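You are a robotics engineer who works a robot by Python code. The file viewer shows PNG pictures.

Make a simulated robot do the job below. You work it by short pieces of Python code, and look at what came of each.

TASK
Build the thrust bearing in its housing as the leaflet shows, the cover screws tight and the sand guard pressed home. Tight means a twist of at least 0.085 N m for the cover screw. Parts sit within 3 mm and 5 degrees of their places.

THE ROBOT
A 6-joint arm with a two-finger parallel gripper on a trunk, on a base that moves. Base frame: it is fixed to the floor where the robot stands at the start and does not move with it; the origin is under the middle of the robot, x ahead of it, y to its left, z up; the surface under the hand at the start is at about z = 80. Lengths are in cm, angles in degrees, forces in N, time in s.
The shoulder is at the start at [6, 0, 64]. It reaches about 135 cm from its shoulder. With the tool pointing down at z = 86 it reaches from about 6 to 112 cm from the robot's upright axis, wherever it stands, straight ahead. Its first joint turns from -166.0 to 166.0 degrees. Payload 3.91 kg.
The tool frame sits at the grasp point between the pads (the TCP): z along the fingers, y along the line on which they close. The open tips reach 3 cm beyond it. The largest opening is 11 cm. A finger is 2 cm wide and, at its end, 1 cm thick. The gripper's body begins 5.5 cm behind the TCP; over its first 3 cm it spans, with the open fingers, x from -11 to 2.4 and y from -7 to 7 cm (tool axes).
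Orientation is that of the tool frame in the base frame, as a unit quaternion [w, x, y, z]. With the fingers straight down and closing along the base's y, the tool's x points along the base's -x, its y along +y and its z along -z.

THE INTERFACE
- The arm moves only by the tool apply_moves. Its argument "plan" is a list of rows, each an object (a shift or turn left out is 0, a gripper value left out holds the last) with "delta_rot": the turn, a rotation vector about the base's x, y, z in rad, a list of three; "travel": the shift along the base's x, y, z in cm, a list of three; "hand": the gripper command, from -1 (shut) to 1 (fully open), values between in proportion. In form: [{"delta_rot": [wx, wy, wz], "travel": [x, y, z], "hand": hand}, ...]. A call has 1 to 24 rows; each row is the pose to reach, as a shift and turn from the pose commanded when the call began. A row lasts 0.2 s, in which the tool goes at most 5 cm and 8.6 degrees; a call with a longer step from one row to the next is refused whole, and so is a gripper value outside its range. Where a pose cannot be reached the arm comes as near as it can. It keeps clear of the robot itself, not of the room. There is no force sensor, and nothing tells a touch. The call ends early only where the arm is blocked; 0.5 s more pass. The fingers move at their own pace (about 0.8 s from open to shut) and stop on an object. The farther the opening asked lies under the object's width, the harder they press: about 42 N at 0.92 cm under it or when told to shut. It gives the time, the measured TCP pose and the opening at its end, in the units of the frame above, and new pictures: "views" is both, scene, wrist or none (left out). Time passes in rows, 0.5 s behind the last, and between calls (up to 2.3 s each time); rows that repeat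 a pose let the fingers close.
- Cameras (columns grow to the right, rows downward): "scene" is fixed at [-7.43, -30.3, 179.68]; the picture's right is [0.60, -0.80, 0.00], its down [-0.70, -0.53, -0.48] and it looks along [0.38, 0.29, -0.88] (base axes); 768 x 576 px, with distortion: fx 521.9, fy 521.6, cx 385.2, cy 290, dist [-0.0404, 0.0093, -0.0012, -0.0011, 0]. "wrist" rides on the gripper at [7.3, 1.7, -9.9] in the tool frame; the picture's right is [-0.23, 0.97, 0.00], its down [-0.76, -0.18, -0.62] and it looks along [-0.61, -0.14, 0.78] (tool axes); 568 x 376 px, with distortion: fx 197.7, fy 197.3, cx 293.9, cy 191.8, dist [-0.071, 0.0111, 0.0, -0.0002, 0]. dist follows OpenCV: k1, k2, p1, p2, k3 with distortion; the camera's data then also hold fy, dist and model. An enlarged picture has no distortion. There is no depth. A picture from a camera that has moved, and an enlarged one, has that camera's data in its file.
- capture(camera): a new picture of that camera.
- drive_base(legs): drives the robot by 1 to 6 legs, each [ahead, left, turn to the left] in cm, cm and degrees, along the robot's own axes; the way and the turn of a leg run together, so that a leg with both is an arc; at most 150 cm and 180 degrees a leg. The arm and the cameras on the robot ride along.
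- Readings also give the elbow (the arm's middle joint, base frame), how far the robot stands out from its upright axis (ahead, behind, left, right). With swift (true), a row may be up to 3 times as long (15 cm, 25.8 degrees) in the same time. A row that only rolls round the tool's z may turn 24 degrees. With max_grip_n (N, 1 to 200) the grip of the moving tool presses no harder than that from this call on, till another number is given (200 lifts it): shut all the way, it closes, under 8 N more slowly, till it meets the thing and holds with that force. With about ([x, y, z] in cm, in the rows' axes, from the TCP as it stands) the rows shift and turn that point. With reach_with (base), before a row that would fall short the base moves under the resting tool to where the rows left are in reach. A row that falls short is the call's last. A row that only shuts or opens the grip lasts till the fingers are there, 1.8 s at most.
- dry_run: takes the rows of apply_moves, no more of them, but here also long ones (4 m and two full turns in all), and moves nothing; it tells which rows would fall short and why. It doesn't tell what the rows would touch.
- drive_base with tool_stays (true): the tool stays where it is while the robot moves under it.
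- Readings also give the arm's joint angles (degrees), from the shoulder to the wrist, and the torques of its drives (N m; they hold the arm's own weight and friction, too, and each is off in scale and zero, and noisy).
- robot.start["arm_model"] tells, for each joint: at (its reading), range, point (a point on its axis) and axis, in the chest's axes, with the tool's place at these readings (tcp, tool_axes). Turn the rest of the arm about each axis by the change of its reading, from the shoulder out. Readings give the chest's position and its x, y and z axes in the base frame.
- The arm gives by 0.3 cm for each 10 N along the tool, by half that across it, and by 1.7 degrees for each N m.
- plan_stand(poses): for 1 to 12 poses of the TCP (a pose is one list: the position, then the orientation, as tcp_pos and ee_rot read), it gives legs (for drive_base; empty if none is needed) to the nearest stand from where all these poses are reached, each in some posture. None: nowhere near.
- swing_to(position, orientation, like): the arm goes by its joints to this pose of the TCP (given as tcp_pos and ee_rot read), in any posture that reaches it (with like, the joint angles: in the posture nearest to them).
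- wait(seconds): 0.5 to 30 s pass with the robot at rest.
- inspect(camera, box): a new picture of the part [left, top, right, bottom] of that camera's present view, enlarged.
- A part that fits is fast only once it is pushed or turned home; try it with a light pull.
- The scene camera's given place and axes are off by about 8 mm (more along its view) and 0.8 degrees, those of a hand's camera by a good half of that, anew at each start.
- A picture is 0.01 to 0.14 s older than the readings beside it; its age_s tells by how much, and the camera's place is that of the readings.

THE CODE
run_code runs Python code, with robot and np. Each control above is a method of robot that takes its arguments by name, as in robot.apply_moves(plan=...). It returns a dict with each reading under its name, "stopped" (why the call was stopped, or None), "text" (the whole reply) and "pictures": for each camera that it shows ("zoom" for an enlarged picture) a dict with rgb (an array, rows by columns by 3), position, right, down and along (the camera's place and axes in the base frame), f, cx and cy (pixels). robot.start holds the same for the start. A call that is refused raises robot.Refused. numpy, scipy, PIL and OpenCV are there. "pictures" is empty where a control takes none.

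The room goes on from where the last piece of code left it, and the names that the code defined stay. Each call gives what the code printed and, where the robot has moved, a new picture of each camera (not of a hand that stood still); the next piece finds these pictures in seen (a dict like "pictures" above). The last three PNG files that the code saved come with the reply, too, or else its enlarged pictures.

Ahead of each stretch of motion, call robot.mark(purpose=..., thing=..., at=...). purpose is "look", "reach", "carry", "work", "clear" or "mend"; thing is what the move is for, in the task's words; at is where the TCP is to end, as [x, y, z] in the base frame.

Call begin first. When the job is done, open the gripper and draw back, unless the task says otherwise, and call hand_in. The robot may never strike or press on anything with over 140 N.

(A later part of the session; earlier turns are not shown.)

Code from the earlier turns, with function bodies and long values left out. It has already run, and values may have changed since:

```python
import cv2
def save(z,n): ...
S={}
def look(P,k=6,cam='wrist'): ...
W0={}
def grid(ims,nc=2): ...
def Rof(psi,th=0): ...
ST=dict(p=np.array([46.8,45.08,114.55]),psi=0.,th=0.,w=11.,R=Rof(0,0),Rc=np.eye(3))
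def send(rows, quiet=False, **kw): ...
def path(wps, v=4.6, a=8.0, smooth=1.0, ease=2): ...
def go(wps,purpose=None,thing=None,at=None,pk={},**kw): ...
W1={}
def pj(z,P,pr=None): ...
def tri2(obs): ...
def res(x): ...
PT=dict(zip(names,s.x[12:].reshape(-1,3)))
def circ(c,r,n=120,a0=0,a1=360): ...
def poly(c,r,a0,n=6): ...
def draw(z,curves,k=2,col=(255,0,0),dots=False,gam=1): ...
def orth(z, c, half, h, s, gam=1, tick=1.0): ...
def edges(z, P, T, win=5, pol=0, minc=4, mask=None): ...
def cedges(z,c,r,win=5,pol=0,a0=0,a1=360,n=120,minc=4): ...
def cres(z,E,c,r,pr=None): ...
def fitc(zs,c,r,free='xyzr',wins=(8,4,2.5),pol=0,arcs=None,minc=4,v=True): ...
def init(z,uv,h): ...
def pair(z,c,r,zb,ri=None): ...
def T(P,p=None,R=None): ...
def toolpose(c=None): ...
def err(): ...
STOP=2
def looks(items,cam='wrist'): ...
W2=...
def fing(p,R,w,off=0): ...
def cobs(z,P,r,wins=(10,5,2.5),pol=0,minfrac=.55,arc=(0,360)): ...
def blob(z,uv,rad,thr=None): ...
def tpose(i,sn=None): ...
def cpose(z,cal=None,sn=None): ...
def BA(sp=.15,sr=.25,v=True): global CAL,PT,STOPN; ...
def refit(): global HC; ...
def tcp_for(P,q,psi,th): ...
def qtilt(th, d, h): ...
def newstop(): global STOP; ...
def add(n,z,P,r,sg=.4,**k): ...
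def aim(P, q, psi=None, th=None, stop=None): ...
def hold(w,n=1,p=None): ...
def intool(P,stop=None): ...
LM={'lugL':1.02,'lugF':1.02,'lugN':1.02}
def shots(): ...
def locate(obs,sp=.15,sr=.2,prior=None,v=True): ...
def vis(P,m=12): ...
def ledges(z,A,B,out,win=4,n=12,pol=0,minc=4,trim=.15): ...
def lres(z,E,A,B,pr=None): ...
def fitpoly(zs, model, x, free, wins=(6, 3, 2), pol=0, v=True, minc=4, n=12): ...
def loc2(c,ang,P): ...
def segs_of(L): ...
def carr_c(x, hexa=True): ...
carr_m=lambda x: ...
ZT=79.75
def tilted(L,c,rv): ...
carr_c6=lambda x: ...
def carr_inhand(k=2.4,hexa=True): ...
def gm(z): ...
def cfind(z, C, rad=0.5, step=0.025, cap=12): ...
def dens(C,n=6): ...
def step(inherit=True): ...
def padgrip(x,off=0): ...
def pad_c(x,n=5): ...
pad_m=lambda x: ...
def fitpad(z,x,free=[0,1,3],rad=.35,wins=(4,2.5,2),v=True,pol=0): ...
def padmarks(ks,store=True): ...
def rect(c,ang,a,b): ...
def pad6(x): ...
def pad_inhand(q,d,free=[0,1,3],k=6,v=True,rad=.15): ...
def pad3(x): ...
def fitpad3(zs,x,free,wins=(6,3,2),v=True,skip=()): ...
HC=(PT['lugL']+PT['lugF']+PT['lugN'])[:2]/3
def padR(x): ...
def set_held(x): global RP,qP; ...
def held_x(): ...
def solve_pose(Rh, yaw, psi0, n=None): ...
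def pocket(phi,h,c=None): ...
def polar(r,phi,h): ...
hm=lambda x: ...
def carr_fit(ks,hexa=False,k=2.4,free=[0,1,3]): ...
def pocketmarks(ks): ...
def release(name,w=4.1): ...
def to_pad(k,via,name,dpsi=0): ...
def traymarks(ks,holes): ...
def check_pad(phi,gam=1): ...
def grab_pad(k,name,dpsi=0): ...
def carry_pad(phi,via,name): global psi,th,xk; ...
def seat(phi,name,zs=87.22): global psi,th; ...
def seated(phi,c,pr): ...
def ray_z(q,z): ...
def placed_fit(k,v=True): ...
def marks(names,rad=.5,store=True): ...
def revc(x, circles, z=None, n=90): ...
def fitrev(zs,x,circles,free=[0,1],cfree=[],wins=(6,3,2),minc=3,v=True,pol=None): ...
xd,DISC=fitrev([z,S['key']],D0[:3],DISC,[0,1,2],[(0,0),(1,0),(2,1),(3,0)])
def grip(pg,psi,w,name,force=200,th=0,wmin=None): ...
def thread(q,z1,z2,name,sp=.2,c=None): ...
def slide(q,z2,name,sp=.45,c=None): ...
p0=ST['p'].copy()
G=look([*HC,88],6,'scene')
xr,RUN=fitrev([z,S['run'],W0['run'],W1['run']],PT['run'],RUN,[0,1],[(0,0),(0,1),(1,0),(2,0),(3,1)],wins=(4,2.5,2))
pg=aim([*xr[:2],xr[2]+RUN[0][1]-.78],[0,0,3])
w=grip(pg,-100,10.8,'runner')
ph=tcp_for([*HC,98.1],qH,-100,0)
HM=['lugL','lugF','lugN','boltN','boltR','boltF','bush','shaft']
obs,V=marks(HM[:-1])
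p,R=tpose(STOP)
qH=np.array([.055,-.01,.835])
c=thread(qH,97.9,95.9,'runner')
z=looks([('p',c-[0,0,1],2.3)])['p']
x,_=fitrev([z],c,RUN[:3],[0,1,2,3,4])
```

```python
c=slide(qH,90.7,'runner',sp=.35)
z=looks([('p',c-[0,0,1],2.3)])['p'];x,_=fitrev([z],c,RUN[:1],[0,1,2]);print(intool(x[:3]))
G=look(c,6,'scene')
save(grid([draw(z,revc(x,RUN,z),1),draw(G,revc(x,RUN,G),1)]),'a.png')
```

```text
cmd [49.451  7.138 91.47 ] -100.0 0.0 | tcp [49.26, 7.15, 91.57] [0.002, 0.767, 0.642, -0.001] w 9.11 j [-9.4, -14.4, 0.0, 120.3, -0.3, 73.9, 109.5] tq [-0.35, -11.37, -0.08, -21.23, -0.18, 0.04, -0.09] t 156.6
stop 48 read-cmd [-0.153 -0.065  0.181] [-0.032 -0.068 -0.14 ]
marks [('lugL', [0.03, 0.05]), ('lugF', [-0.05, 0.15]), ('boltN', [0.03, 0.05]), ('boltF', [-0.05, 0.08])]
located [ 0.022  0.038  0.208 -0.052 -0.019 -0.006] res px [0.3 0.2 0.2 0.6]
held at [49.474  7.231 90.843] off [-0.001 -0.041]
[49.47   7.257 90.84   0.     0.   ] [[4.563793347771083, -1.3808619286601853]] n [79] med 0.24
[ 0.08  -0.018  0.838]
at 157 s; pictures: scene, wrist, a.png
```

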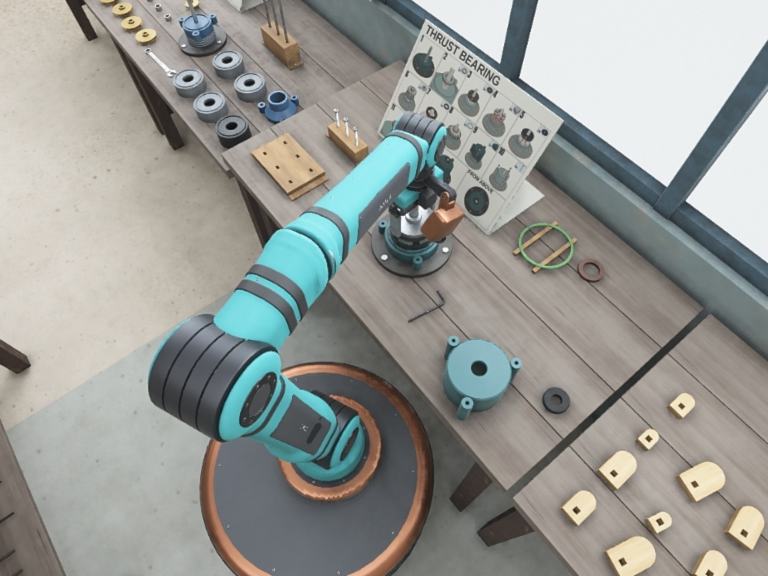

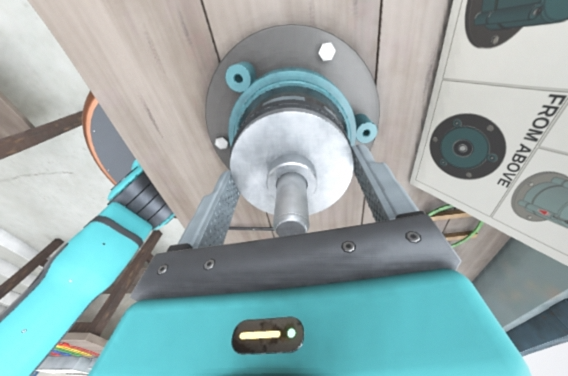

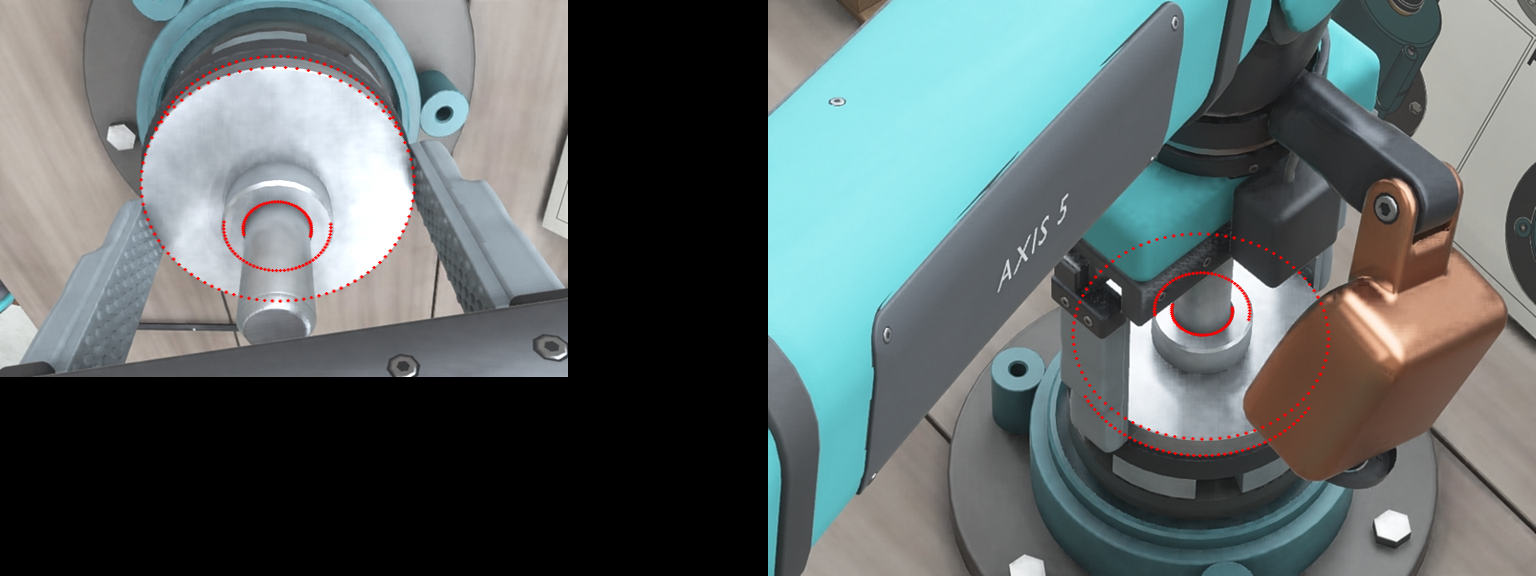

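```python
release('runner',10.6)
ph=np.r_[PT['brown'][:2],ZT+.15+3+3];p0=ST['p'].copy();print(PT['brown'])
go([(p0+[0,0,2.5],-100,0,10.6,.6),(p0+[-.3,-6,3.5],-100,0,10.6),([56,-17,94],-100,0,8),(ph+[-1,1,3.5],-100,0,7.4),(ph,-100,0,7.4,.6)],'reach','brown ring',at=ph-[0,0,3],pk=dict(smooth=.7));step(False)
BR=[(2.85,0,'far:100'),(1.87,0,'all'),(2.87,-.85,'near'),(1.8,-.8,'far')]
z=looks([('p',PT['brown'],3.5)])['p']
d,sc=cfind(z,revc(np.r_[PT['brown'],0,0],BR,z));print(d)
xb,BR=fitrev([z],PT['brown']+d,BR,[0,1],[(0,0),(1,0),(2,1),(3,0)],wins=(4,2.5,2))
save(draw(z,revc(xb,BR,z)+fing(*tpose(STOP),7.4),gam=.8),'a.png')
G=look([*HC,88],6,'scene');x,_=fitrev([G],[*HC,90.8],RUN[:3],[2]);save(draw(G,revc(x,RUN,G),1),'b.png')
Wo=looks([('p',PT['oring'],2)])['p'];save(draw(Wo,[circ(PT['oring'],5.57),circ(PT['oring'],6.15)]),'c.png')
```

```text
[ 67.082 -29.145  80.615]
cmd [ 67.082 -29.145  85.9  ] -100.0 0.0 | tcp [67.04, -29.2, 85.94] [0.001, 0.766, 0.643, 0.001] w 7.42 j [25.6, 9.7, 0.0, 101.3, 0.0, 68.7, 74.2] tq [-1.21, -34.12, -0.06, -19.65, -0.29, -0.01, -0.03] t 161.2
stop 49 read-cmd [-0.027  0.049 -0.034] [ 0.029 -0.208  0.046]
[-0.075 -0.175  0.   ]
[ 67.002 -29.297  80.615   0.      0.   ] [[2.951, 0.0], [1.887, 0.0], [2.87, -0.812], [1.921, -0.8]] n [38, 74, 45, 45] med 0.28
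[49.475  7.272 90.762  0.     0.   ] [[4.563793347771083, -1.3808619286601853], [1.6860605178918129, 0.0], [1.0759802224924726, 0.0]] n [32, 16, 13] med 0.42
at 161 s; pictures: scene, wrist, a.png, b.png, c.png
```

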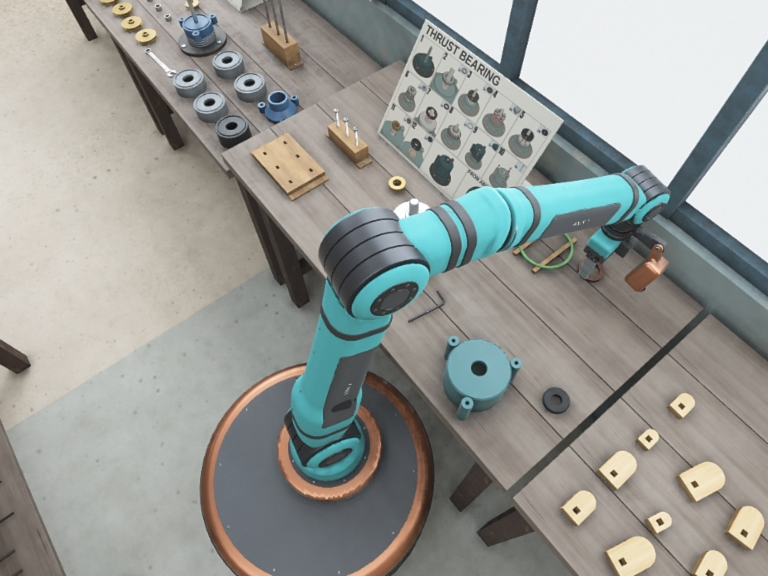

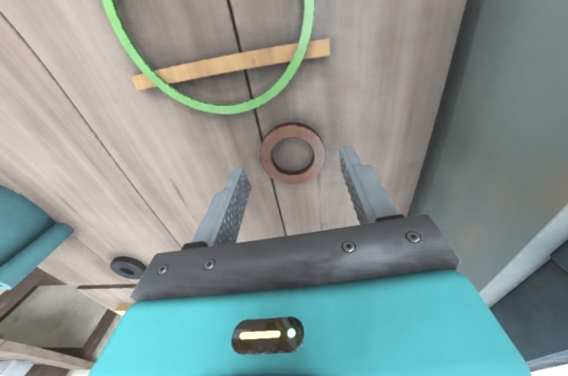

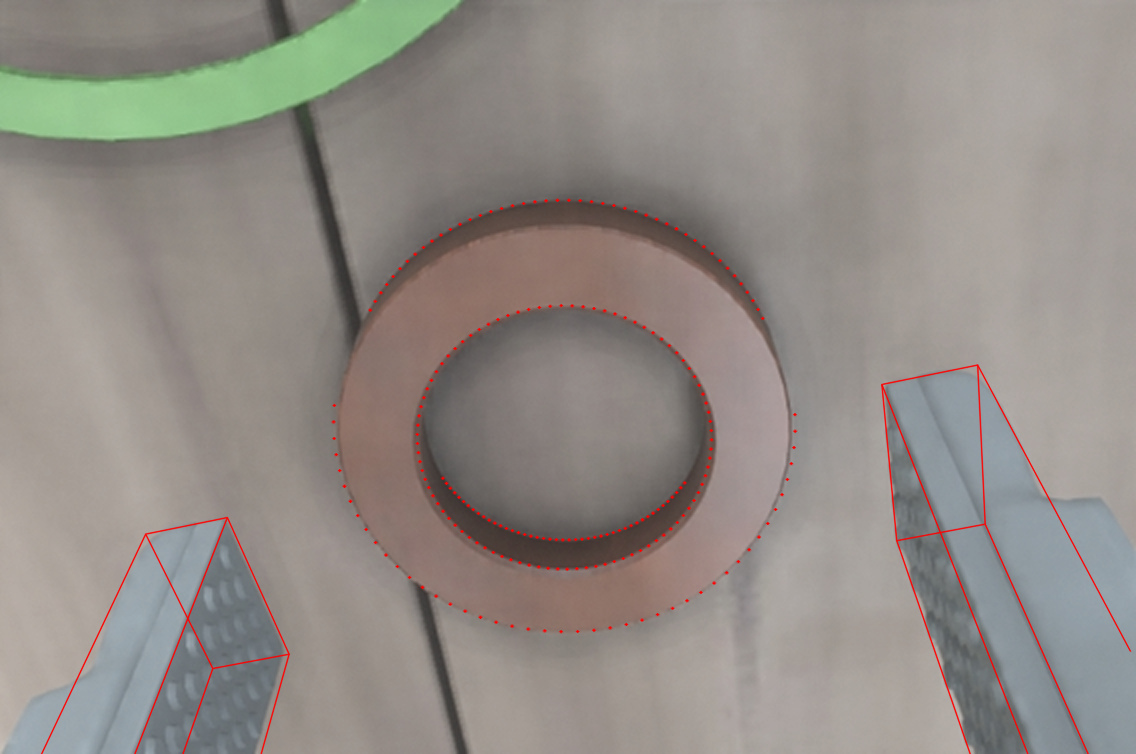

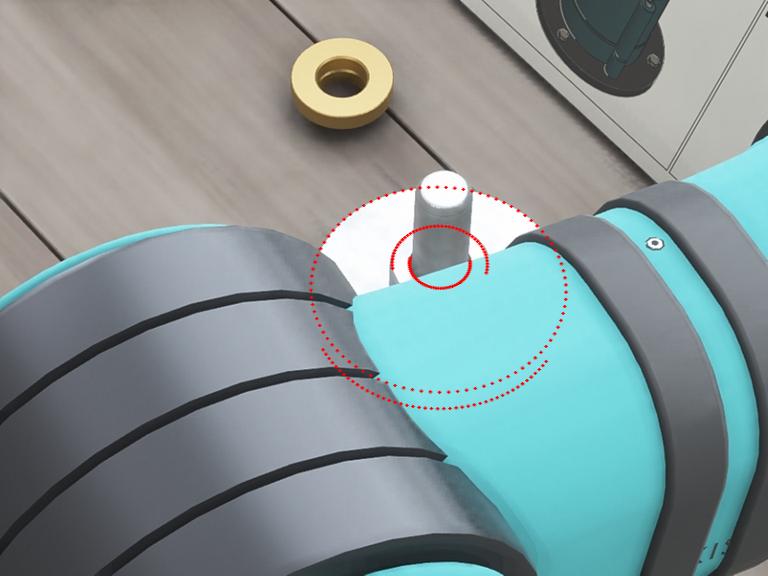

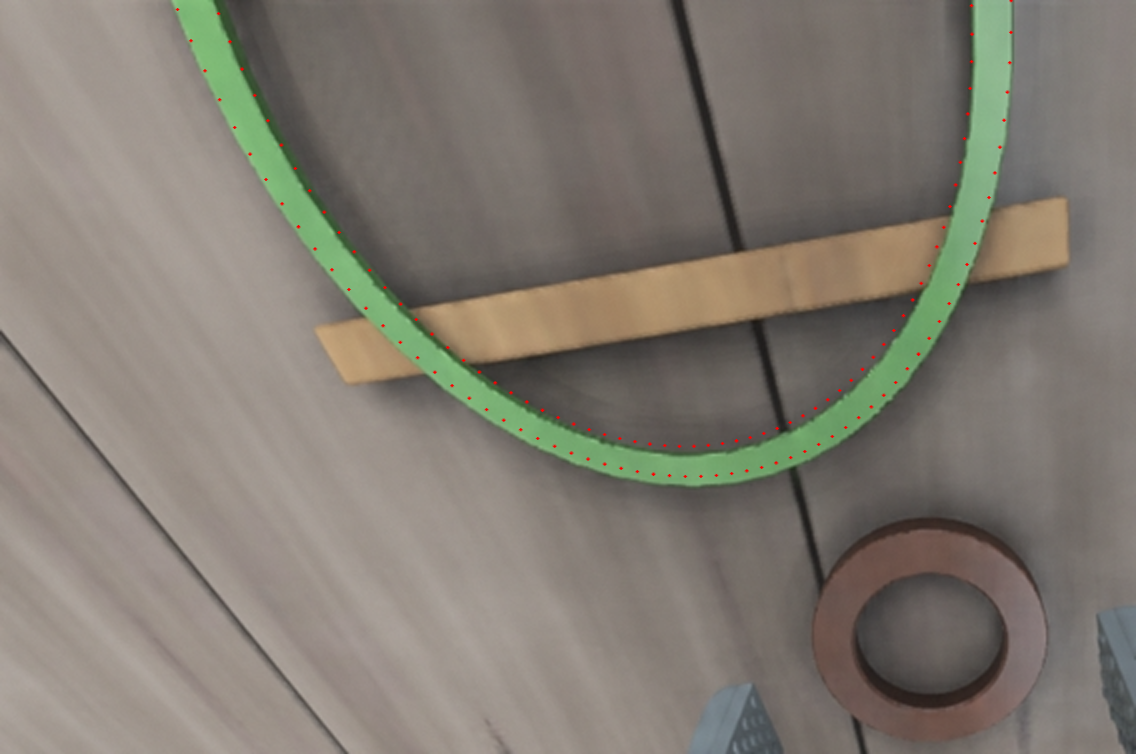

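```python
a,_=fitrev([S['oring']],PT['brown'],[(2.86,0,'all'),(1.87,0,'all')],[0,1],[(0,0),(1,0)],wins=(3,2))
BR=[(_[0][0],0,'all'),(_[1][0],0,'all')]
xb,_=fitrev([z],xb,BR,[0,1,2],wins=(4,2.5,2))
xb2,_=fitrev([z],xb,BR+[(2.88,-.85,'near')],[0,1],[(2,1)],wins=(4,2.5,2))
save(draw(z,revc(xb,BR,z),gam=.8),'a.png')
```

```text
[ 67.153 -29.148  80.615   0.      0.   ] [[2.879, 0.0], [1.934, 0.0]] n [90, 67] med 0.24
[ 66.999 -29.296  80.751   0.      0.   ] [[2.8790982831456193, 0.0], [1.9335550255908058, 0.0]] n [85, 78] med 0.31
[ 67.001 -29.296  80.751   0.      0.   ] [[2.879, 0.0], [1.934, 0.0], [2.88, -0.912]] n [86, 78, 45] med 0.24
at 161 s; pictures: a.png
```

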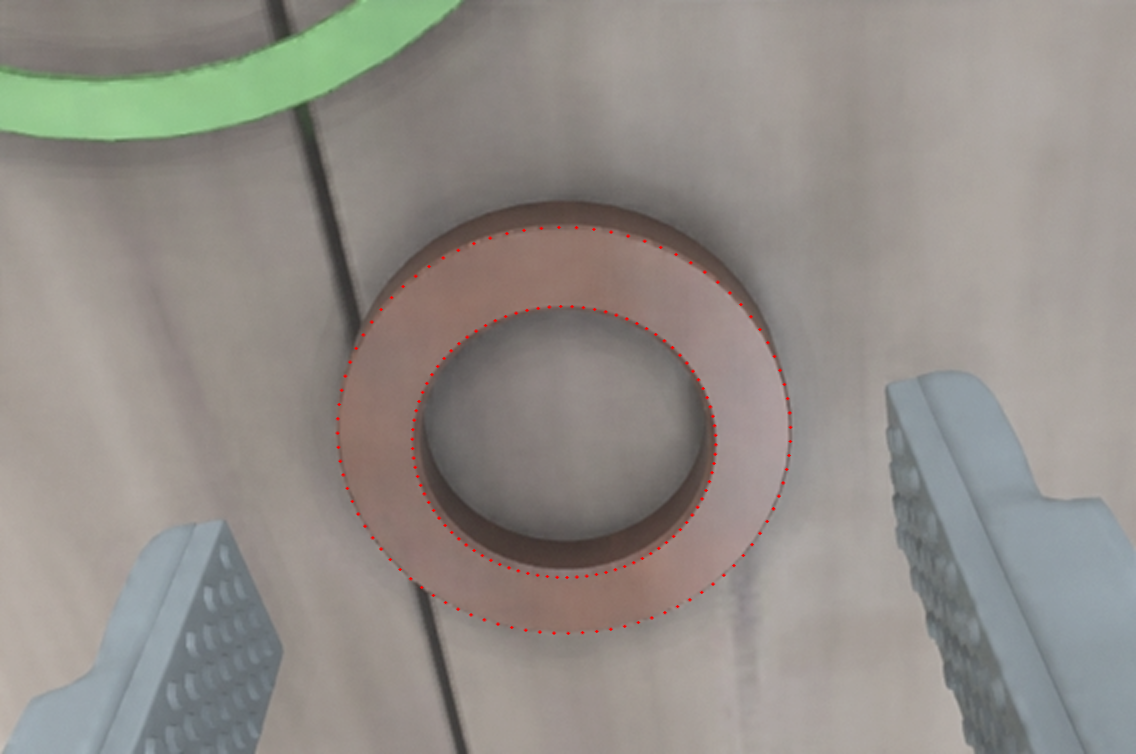

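```python
pg=np.r_[xb[:2],xb[2]-.7+3]
w=grip(pg,-100,7.0,'brown ring',force=25)
assert 5.5<w<5.95
z=looks([('p',xb[:3],3.5)])['p'];x,_=fitrev([z],xb,BR,[0,1,2]);qH=intool(x[:3]);print(qH)
ph=tcp_for([*HC,92.15],qH,-100,0)
go([(pg+[0,0,3],-100,0,0,.6),([57,-16,97],-100,0,0),(ph+[.8,-3,5.3],-100,0,0),(ph+[0,0,5],-100,0,0,.6),(ph+[0,0,1],-100,0,0,.5),(ph,-100,0,0,.3)],'carry','brown ring',at=ph-[0,0,1.9],pk=dict(smooth=.6));step(False)
obs,V=marks(HM[:-1]);locate(obs)
p,R=tpose(STOP);z=looks([('p',p+R@qH,3)])['p'];x,_=fitrev([z],p+R@qH,BR,[0,1,2,3,4]);print(intool(x[:3]),x[:2]-HC)
save(draw(z,revc(x,BR,z)+[circ(PT['shaft'],.81,40),circ([*HC,90.76],1.686,60)],gam=1),'a.png')
```

```text
cmd [ 66.999 -29.296  83.051] -100 0 | tcp [66.79, -29.41, 83.13] [-0.001, 0.765, 0.644, 0.0] w 5.64 j [25.8, 10.5, 0.0, 103.3, 0.1, 66.1, 74.0] tq [-0.45, -34.7, -0.01, -19.72, -0.12, 0.04, -0.13] t 163.2
stop 50 read-cmd [-0.    -0.054 -0.009] [ 0.295 -0.059  0.044]
[ 66.98  -29.325  80.695   0.      0.   ] [[2.8790982831456193, 0.0], [1.9335550255908058, 0.0]] n [84, 79] med 0.3
[-0.032 -0.014  2.356]
cmd [49.495  7.301 94.506] -100.0 0.0 | tcp [49.23, 7.18, 94.34] [-0.001, 0.765, 0.644, 0.0] w 5.62 j [-9.4, -14.8, 0.0, 117.8, 0.1, 77.0, 109.3] tq [-0.38, -10.26, 0.31, -20.02, -0.26, -0.03, -0.1] t 167.8
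stop 51 read-cmd [-0.253  0.058 -0.08 ] [ 0.18  -0.062  0.055]
marks [('lugL', [0.1, -0.05]), ('lugF', [0.1, -0.15]), ('boltN', [0.05, -0.1]), ('boltF', [0.13, -0.12])]
located [-0.086  0.06  -0.112  0.091  0.083  0.236] res px [0.2 0.2 0.1 0.3]
[49.39   7.37  92.055 -0.16   0.278] [[2.8790982831456193, 0.0], [1.9335550255908058, 0.0]] n [69, 42] med 0.3
[ 0.003 -0.015  2.339] [-0.085  0.099]
at 168 s; pictures: scene, wrist, a.png
```

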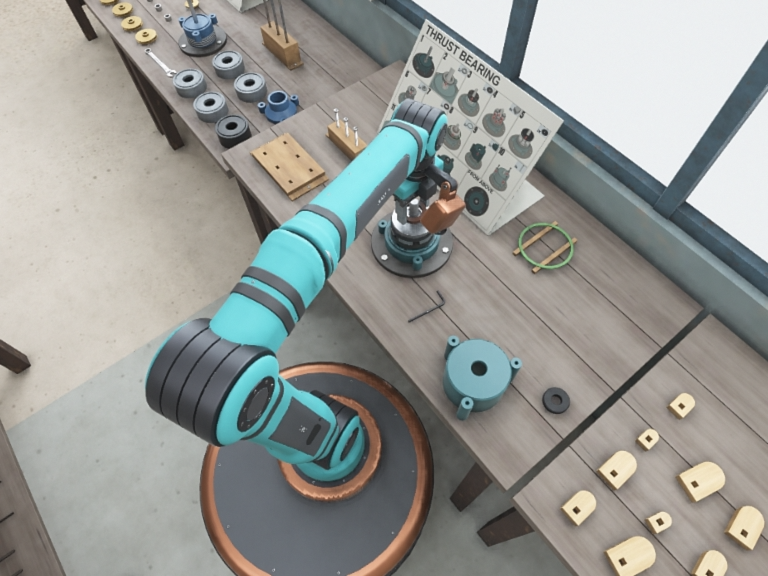

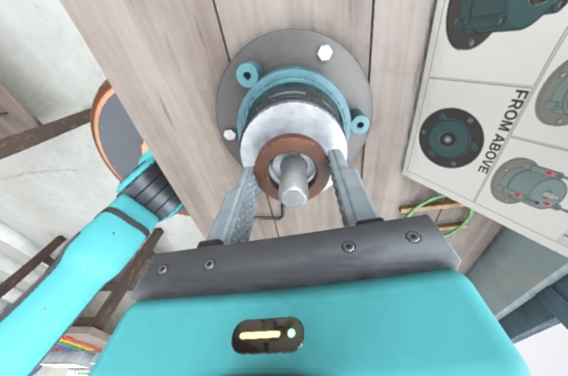

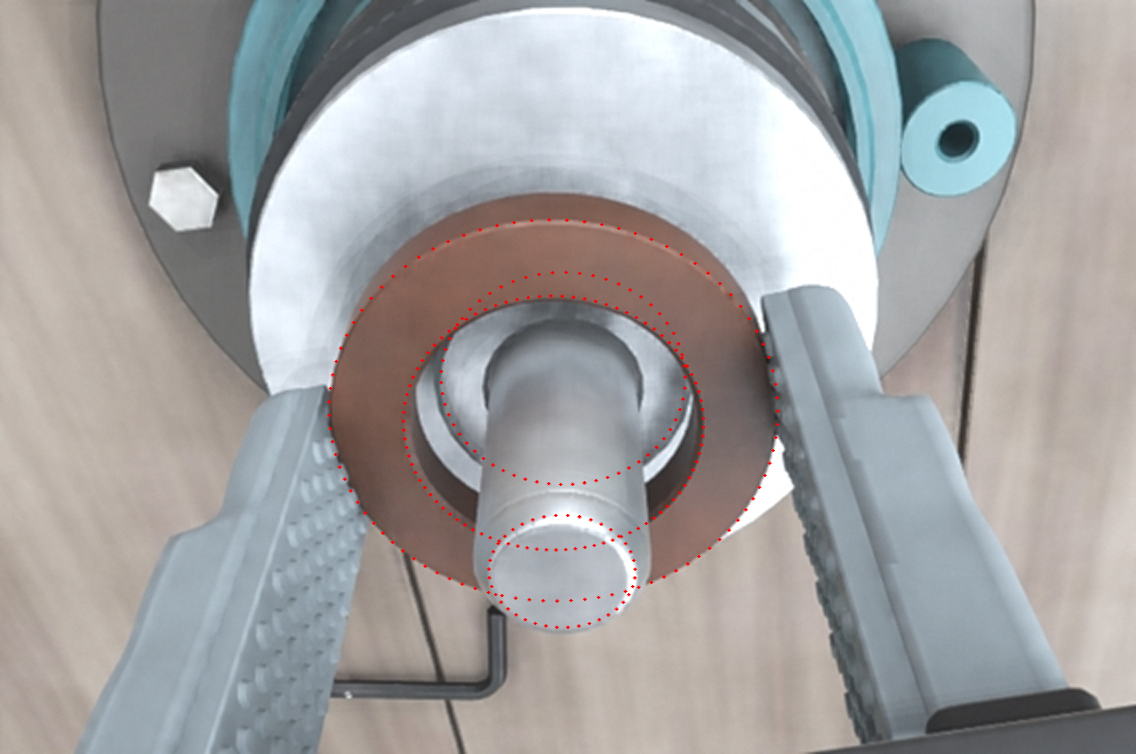

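```python
qH=np.array([-.015,-.015,2.345])
c=thread(qH,91.85,90.27,'brown ring',sp=.15)
z=looks([('p',c,3)])['p'];x,_=fitrev([z],c,BR[:1],[0,1,2]);print(intool(x[:3]))
G=look(c,6,'scene')
save(grid([draw(z,revc(x,BR,z),1),draw(G,revc(x,BR,G),1)]),'a.png')
```

```text
cmd [49.582  7.22  92.727] -100.0 0.0 | tcp [49.37, 7.16, 92.82] [-0.001, 0.765, 0.644, 0.0] w 5.62 j [-9.3, -14.5, 0.0, 119.2, 0.2, 75.2, 109.1] tq [-0.44, -9.5, 0.14, -18.78, -0.12, -0.19, -0.09] t 169.0
stop 52 read-cmd [-0.196 -0.086  0.104] [ 0.254 -0.163  0.029]
marks [('lugL', [0.03, 0.03]), ('lugF', [-0.1, 0.15]), ('boltN', [0.03, 0.05]), ('boltF', [-0.1, 0.05])]
located [-0.035  0.022  0.109  0.211  0.061  0.263] res px [0.3 0.3 0.3 0.6]
held at [49.527  7.238 90.491] off [ 0.052 -0.034]
[49.598  7.437 90.739  0.     0.   ] [[2.8790982831456193, 0.0]] n [60] med 0.59
[0.194 0.021 2.098]
at 169 s; pictures: scene, wrist, a.png
```

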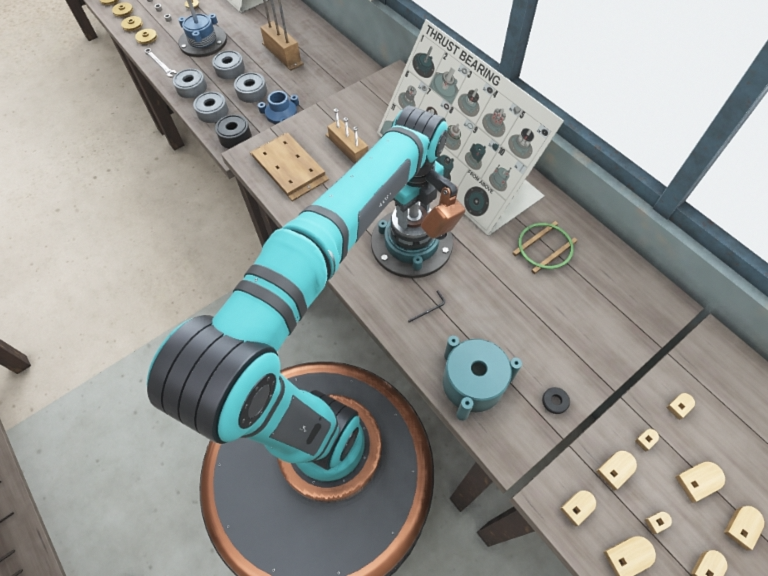

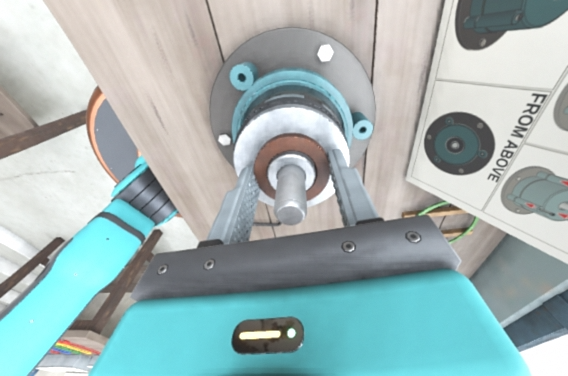

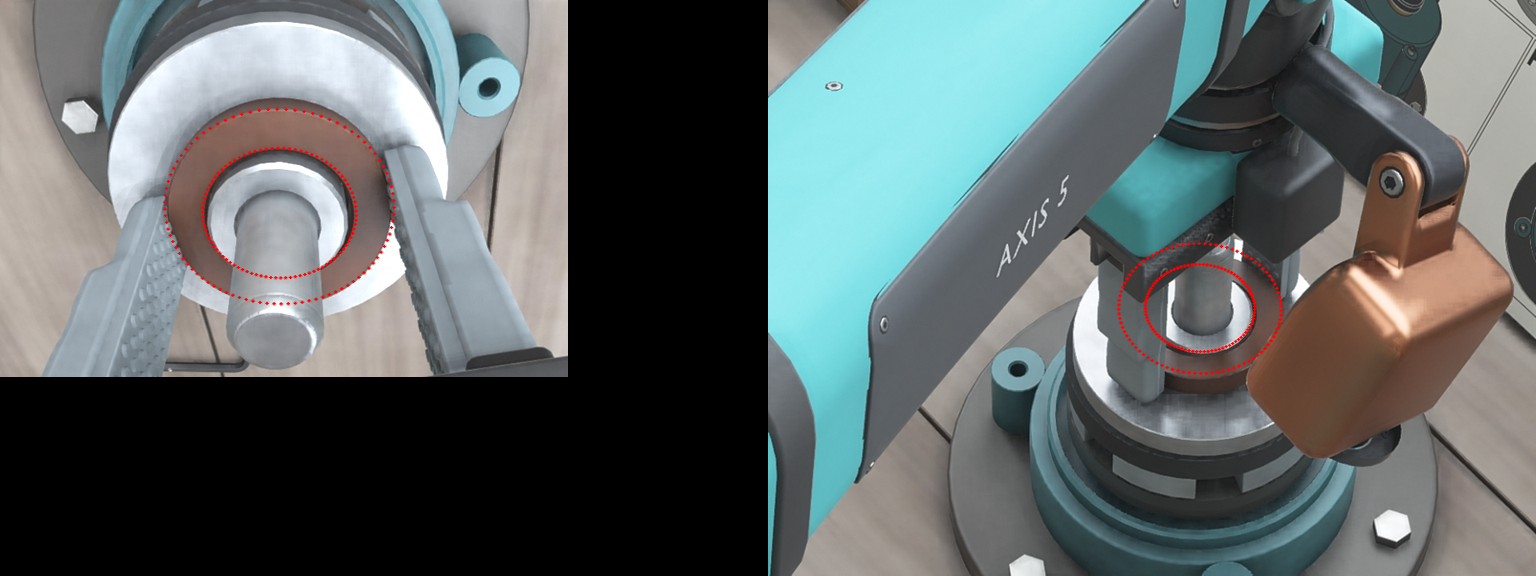

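```python
OR=[(6.15,0,'all'),(5.57,0,'all'),(6.15,-.3,'near'),(5.57,-.3,'far')]
xo,OR=fitrev([W2['oring']],PT['oring'],OR,[0,1],[(0,0),(1,0),(2,1),(3,1)],wins=(3,2,1.5))
xo2,_=fitrev([S['oring']],PT['oring'],OR,[0,1],[(0,0),(1,0),(2,1),(3,1)],wins=(3,2,1.5))
SP=[(5.5,84.45-83.83,'far:60'),(5.52,0,'near:50'),(6.17,0,'near:50')]
for zz in (S['house'],W0['house']): fitrev([zz],[*HC,83.83],SP,[],[(0,0),(1,0),(2,0)],wins=(2.5,2))
o=orth(S['oring'],xo2[:2],9,80.8,50);cv2.circle(o,(450,450),2,(255,0,0),-1)
save(grid([o,draw(W2['oring'],revc(xo,OR,W2['oring']))[:,100:1000]]),'a.png')
z=looks([('p',polar(5.8,100,84),6)])['p']
save(draw(z,[circ([*HC,84.45],5.22),circ([*HC,84.45],5.42),circ([*HC,83.83],5.52),circ([*HC,83.83],6.15)]),'b.png')
```

```text
[ 66.502 -17.927  81.106   0.      0.   ] [[6.177, 0.0], [5.589, 0.0], [6.15, -0.281], [5.57, -0.231]] n [90, 90, 31, 44] med 0.18
[ 66.492 -17.933  81.106   0.      0.   ] [[6.165, 0.0], [5.587, 0.0], [6.15, -0.025], [5.57, 0.018]] n [90, 90, 45, 45] med 0.16
[49.475  7.272 83.83   0.     0.   ] [[5.503, 0.62], [5.528, 0.0], [6.155, 0.0]] n [20, 45, 45] med 0.18
[49.475  7.272 83.83   0.     0.   ] [[5.35, 0.62], [5.51, 0.0], [6.164, 0.0]] n [37, 45, 44] med 0.18
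at 169 s; pictures: a.png, b.png
```

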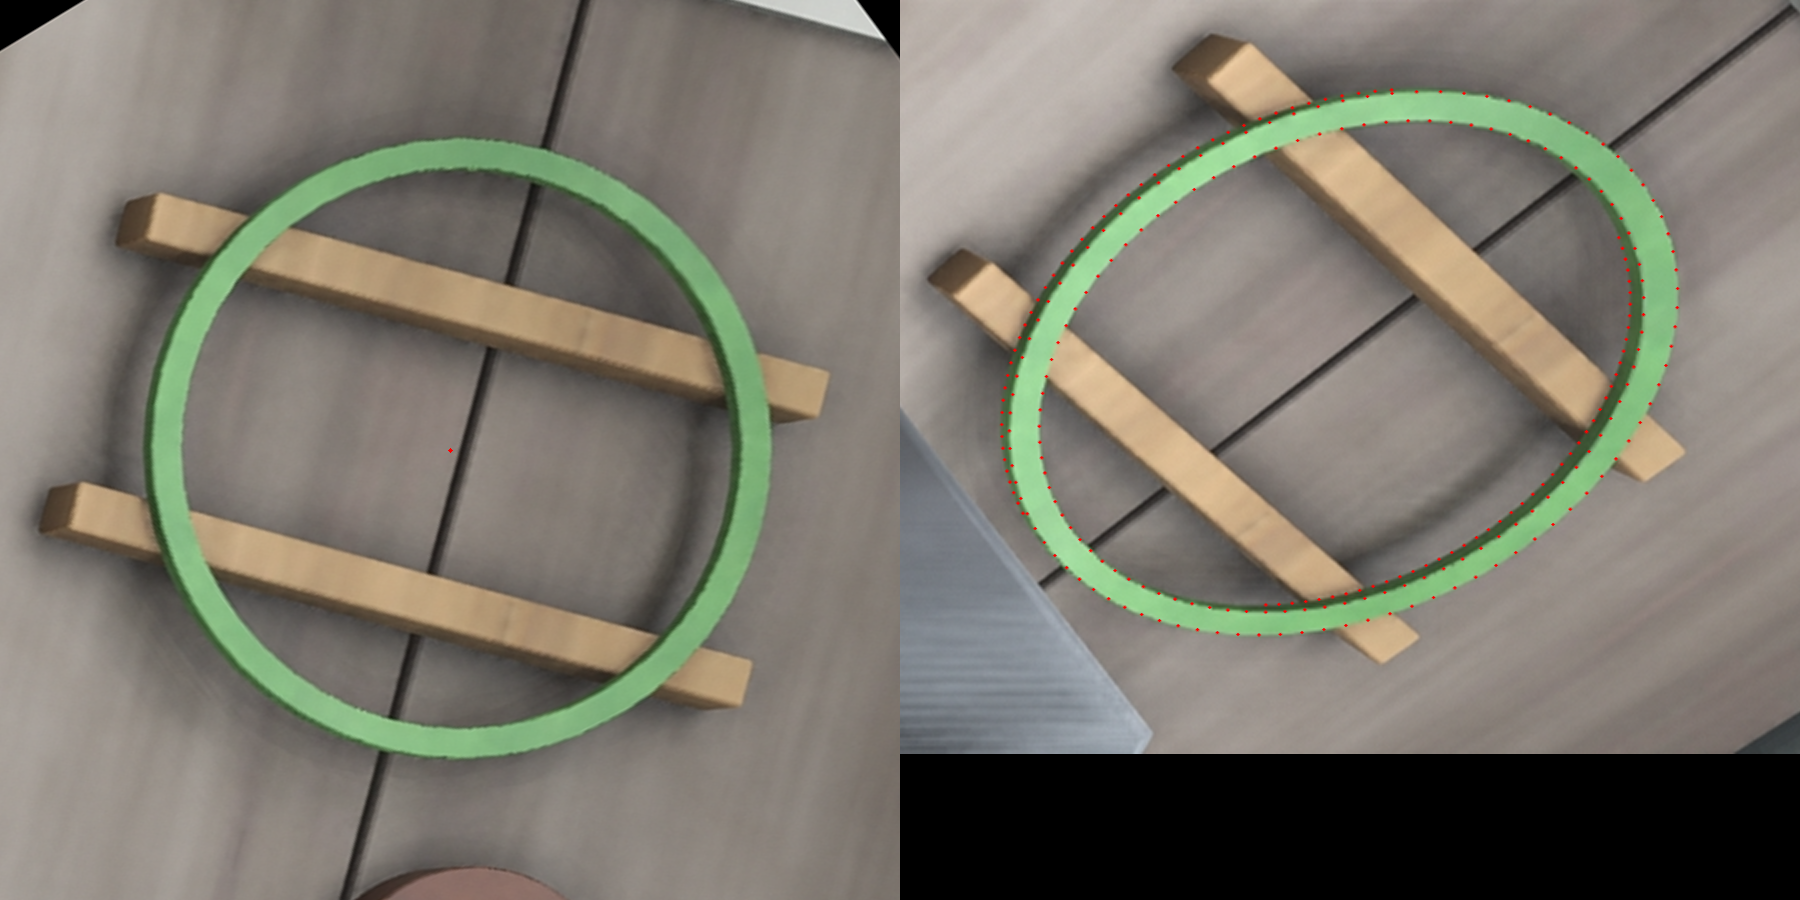

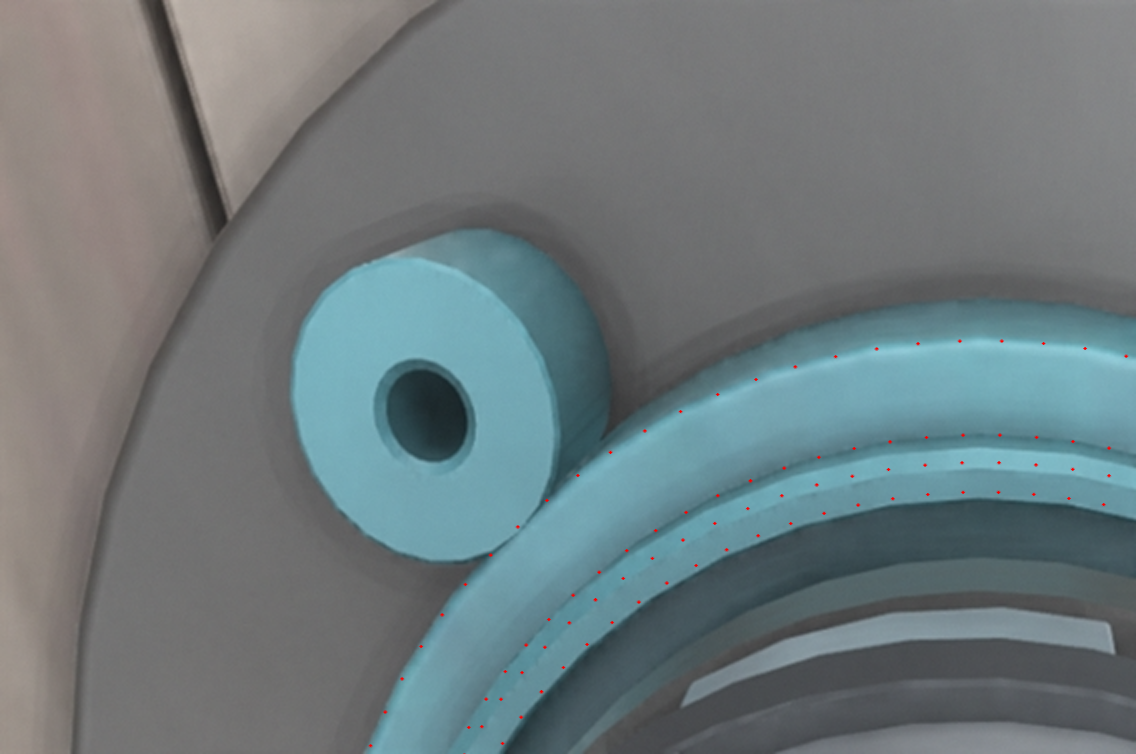

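```python
release('brown ring',7.0)
psiO=-185;PT['oring']=np.array([66.495,-17.93,81.106])
ph=tcp_for(PT['oring']+[0,0,2.2],[4.3,0,3],psiO,0);p0=ST['p'].copy();print(ph)
go([(p0+[0,0,2.7],-100,0,7,.6),(p0+[-.3,-5,3.2],-104,0,7.5),([58,-13,93],-160,0,10.5),(ph+[0,0,2.5],psiO,0,11),(ph,psiO,0,11,.5)],'reach','green gasket',at=ph-[0,0,2.6],pk=dict(smooth=.7));step(False)
OR=[(6.17,0,'all'),(5.585,0,'all')]
Za=looks([('a',tpose(STOP)[0]+Rof(psiO)@[1,-5,4],3),('b',tpose(STOP)[0]+Rof(psiO)@[1,5,4],3),('c',PT['oring'],1.6)])
x,_=fitrev([Za['c']],PT['oring'],OR,[0,1,2],wins=(5,3,2));xo,_=fitrev(list(Za.values()),x,OR,[0,1,2],wins=(3,2));print(intool(xo[:3]))
save(draw(Za['c'],revc(xo,OR)+fing(*tpose(STOP),11)),'a.png')
G=look([*HC,88],6,'scene');x,_=fitrev([G],[*HC,90.3],BR[:1],[2]);save(draw(G,revc(x,BR,G),1),'b.png')
```

```text
[ 62.211 -17.555  86.306]
cmd [ 62.211 -17.555  86.306] -185.0 0.0 | tcp [62.06, -17.69, 86.27] [0.003, 0.999, -0.043, -0.002] w 10.85 j [17.4, 1.5, 0.0, 110.8, -0.3, 67.7, 167.6] tq [-0.18, -25.03, 0.29, -19.41, -0.22, 0.01, -0.17] t 173.3
stop 53 read-cmd [-0.133 -0.09   0.069] [-0.298  0.058  0.002]
[ 66.553 -17.926  81.166   0.      0.   ] [[6.17, 0.0], [5.585, 0.0]] n [90, 90] med 0.22
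[ 66.55  -17.931  81.165   0.      0.   ] [[6.17, 0.0], [5.585, 0.0]] n [34, 34, 35, 35, 90, 90] med 0.23
[ 4.355 -0.004  5.141]
[49.475  7.272 90.832  0.     0.   ] [[2.8790982831456193, 0.0]] n [5] med 0.27
at 173 s; pictures: scene, wrist, a.png, b.png
```

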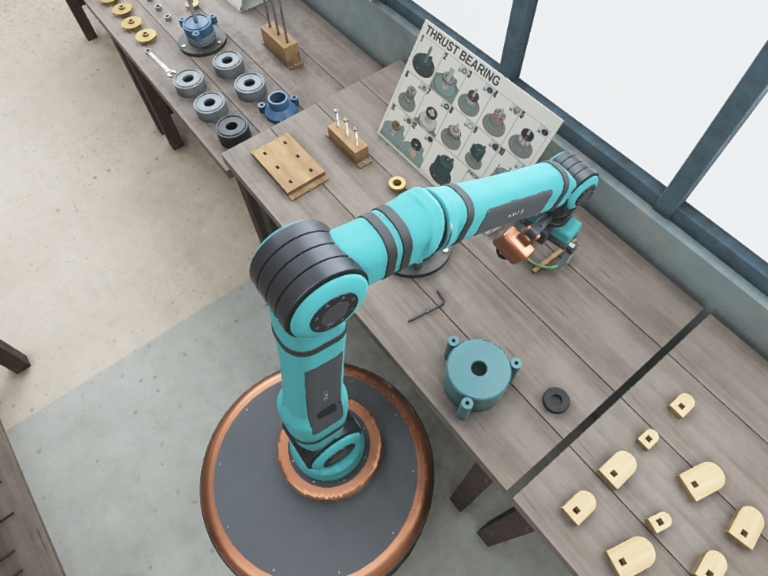

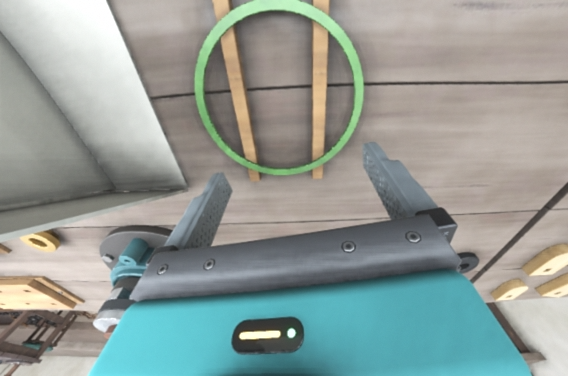

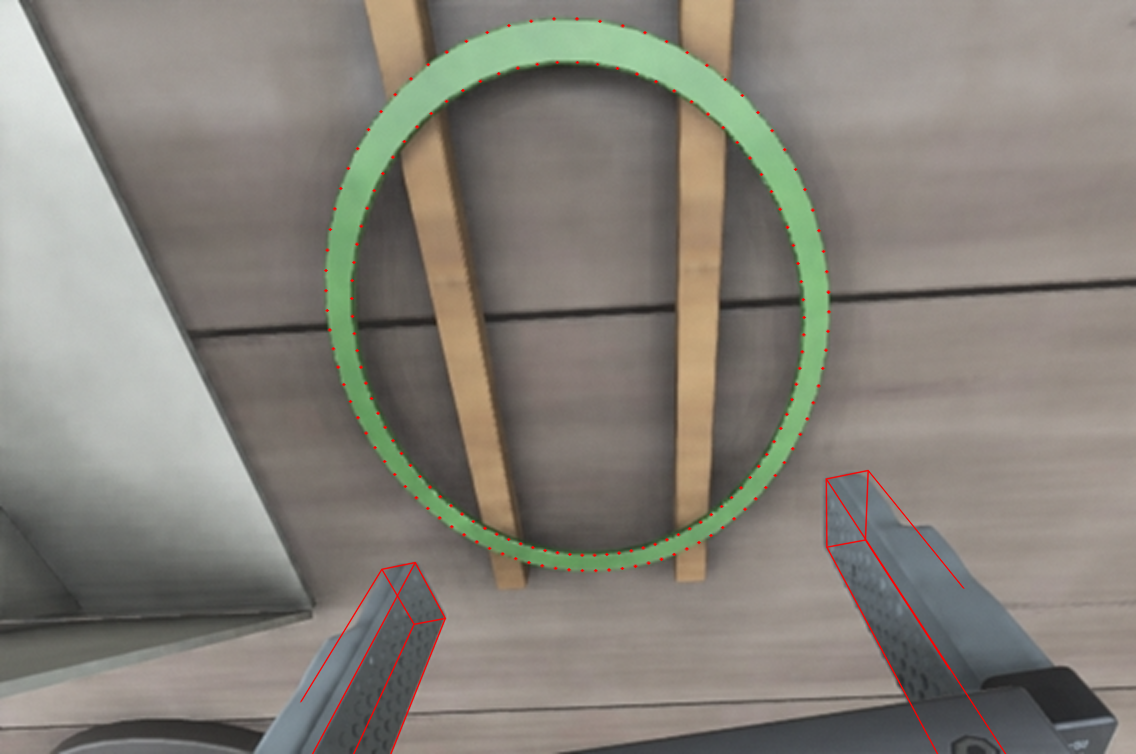

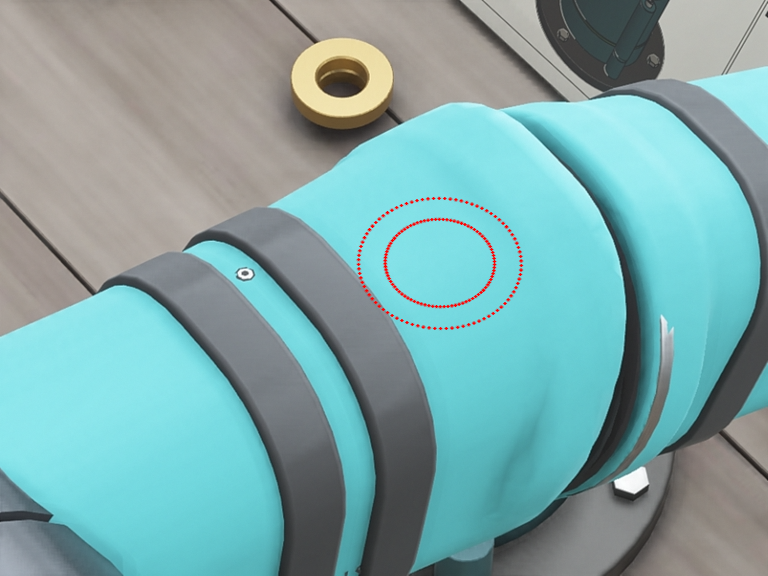

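```python
pa=tcp_for(xo[:3],[4.25,0,2.48],psiO,0);pg=tcp_for(xo[:3],[3.92,0,2.48],psiO,0)
robot.mark(purpose='reach',thing='green gasket',at=[round(float(a),1) for a in pg])
rows=path([(pa+[0,0,.1],psiO,0,11,.3),(pg,psiO,0,11,.06)],smooth=.3,ease=1)
send(rows+[(pg,psiO,0,11)]+[(pg,psiO,0,10.4)]*2,max_grip_n=20);step()
def ring_fit(c,free=[0,1,2],v=True):
    p,R=tpose(STOP);Z=looks([('a',p+R@[1.5,-5,2.5],3),('b',p+R@[1.5,5,2.5],3),('c',p+R@[3,0,2.5],1.3)])
    x,_=fitrev([Z['c']],c,OR,free,wins=(6,3,2),v=False);x,_=fitrev(list(Z.values()),x,OR,free,wins=(4,2),v=v);print('in tool',intool(x[:3]))
    return x,Z
x,Z=ring_fit(xo)
F=fing(*tpose(STOP),ST['r']['width'])
save(grid([draw(Z[k],revc(x,OR)+F,1.5) for k in 'abc']),'a.png')
```

```text
cmd [ 62.645 -17.589  83.645] -185 0 | tcp [62.38, -17.6, 83.65] [0.003, 0.999, -0.042, -0.002] w 10.47 j [17.3, 2.7, 0.0, 112.3, -0.3, 64.9, 167.6] tq [-0.36, -26.06, -0.15, -19.48, 0.0, 0.07, -0.04] t 174.9
stop 54 read-cmd [ 0.013 -0.012 -0.092] [-0.354  0.14   0.138]
[ 66.663 -18.     81.172   0.      0.   ] [[6.17, 0.0], [5.585, 0.0]] n [3, 14, 5, 17, 37, 37] med 0.51
in tool [4.039 0.059 2.473]
at 175 s; pictures: scene, wrist, a.png
```

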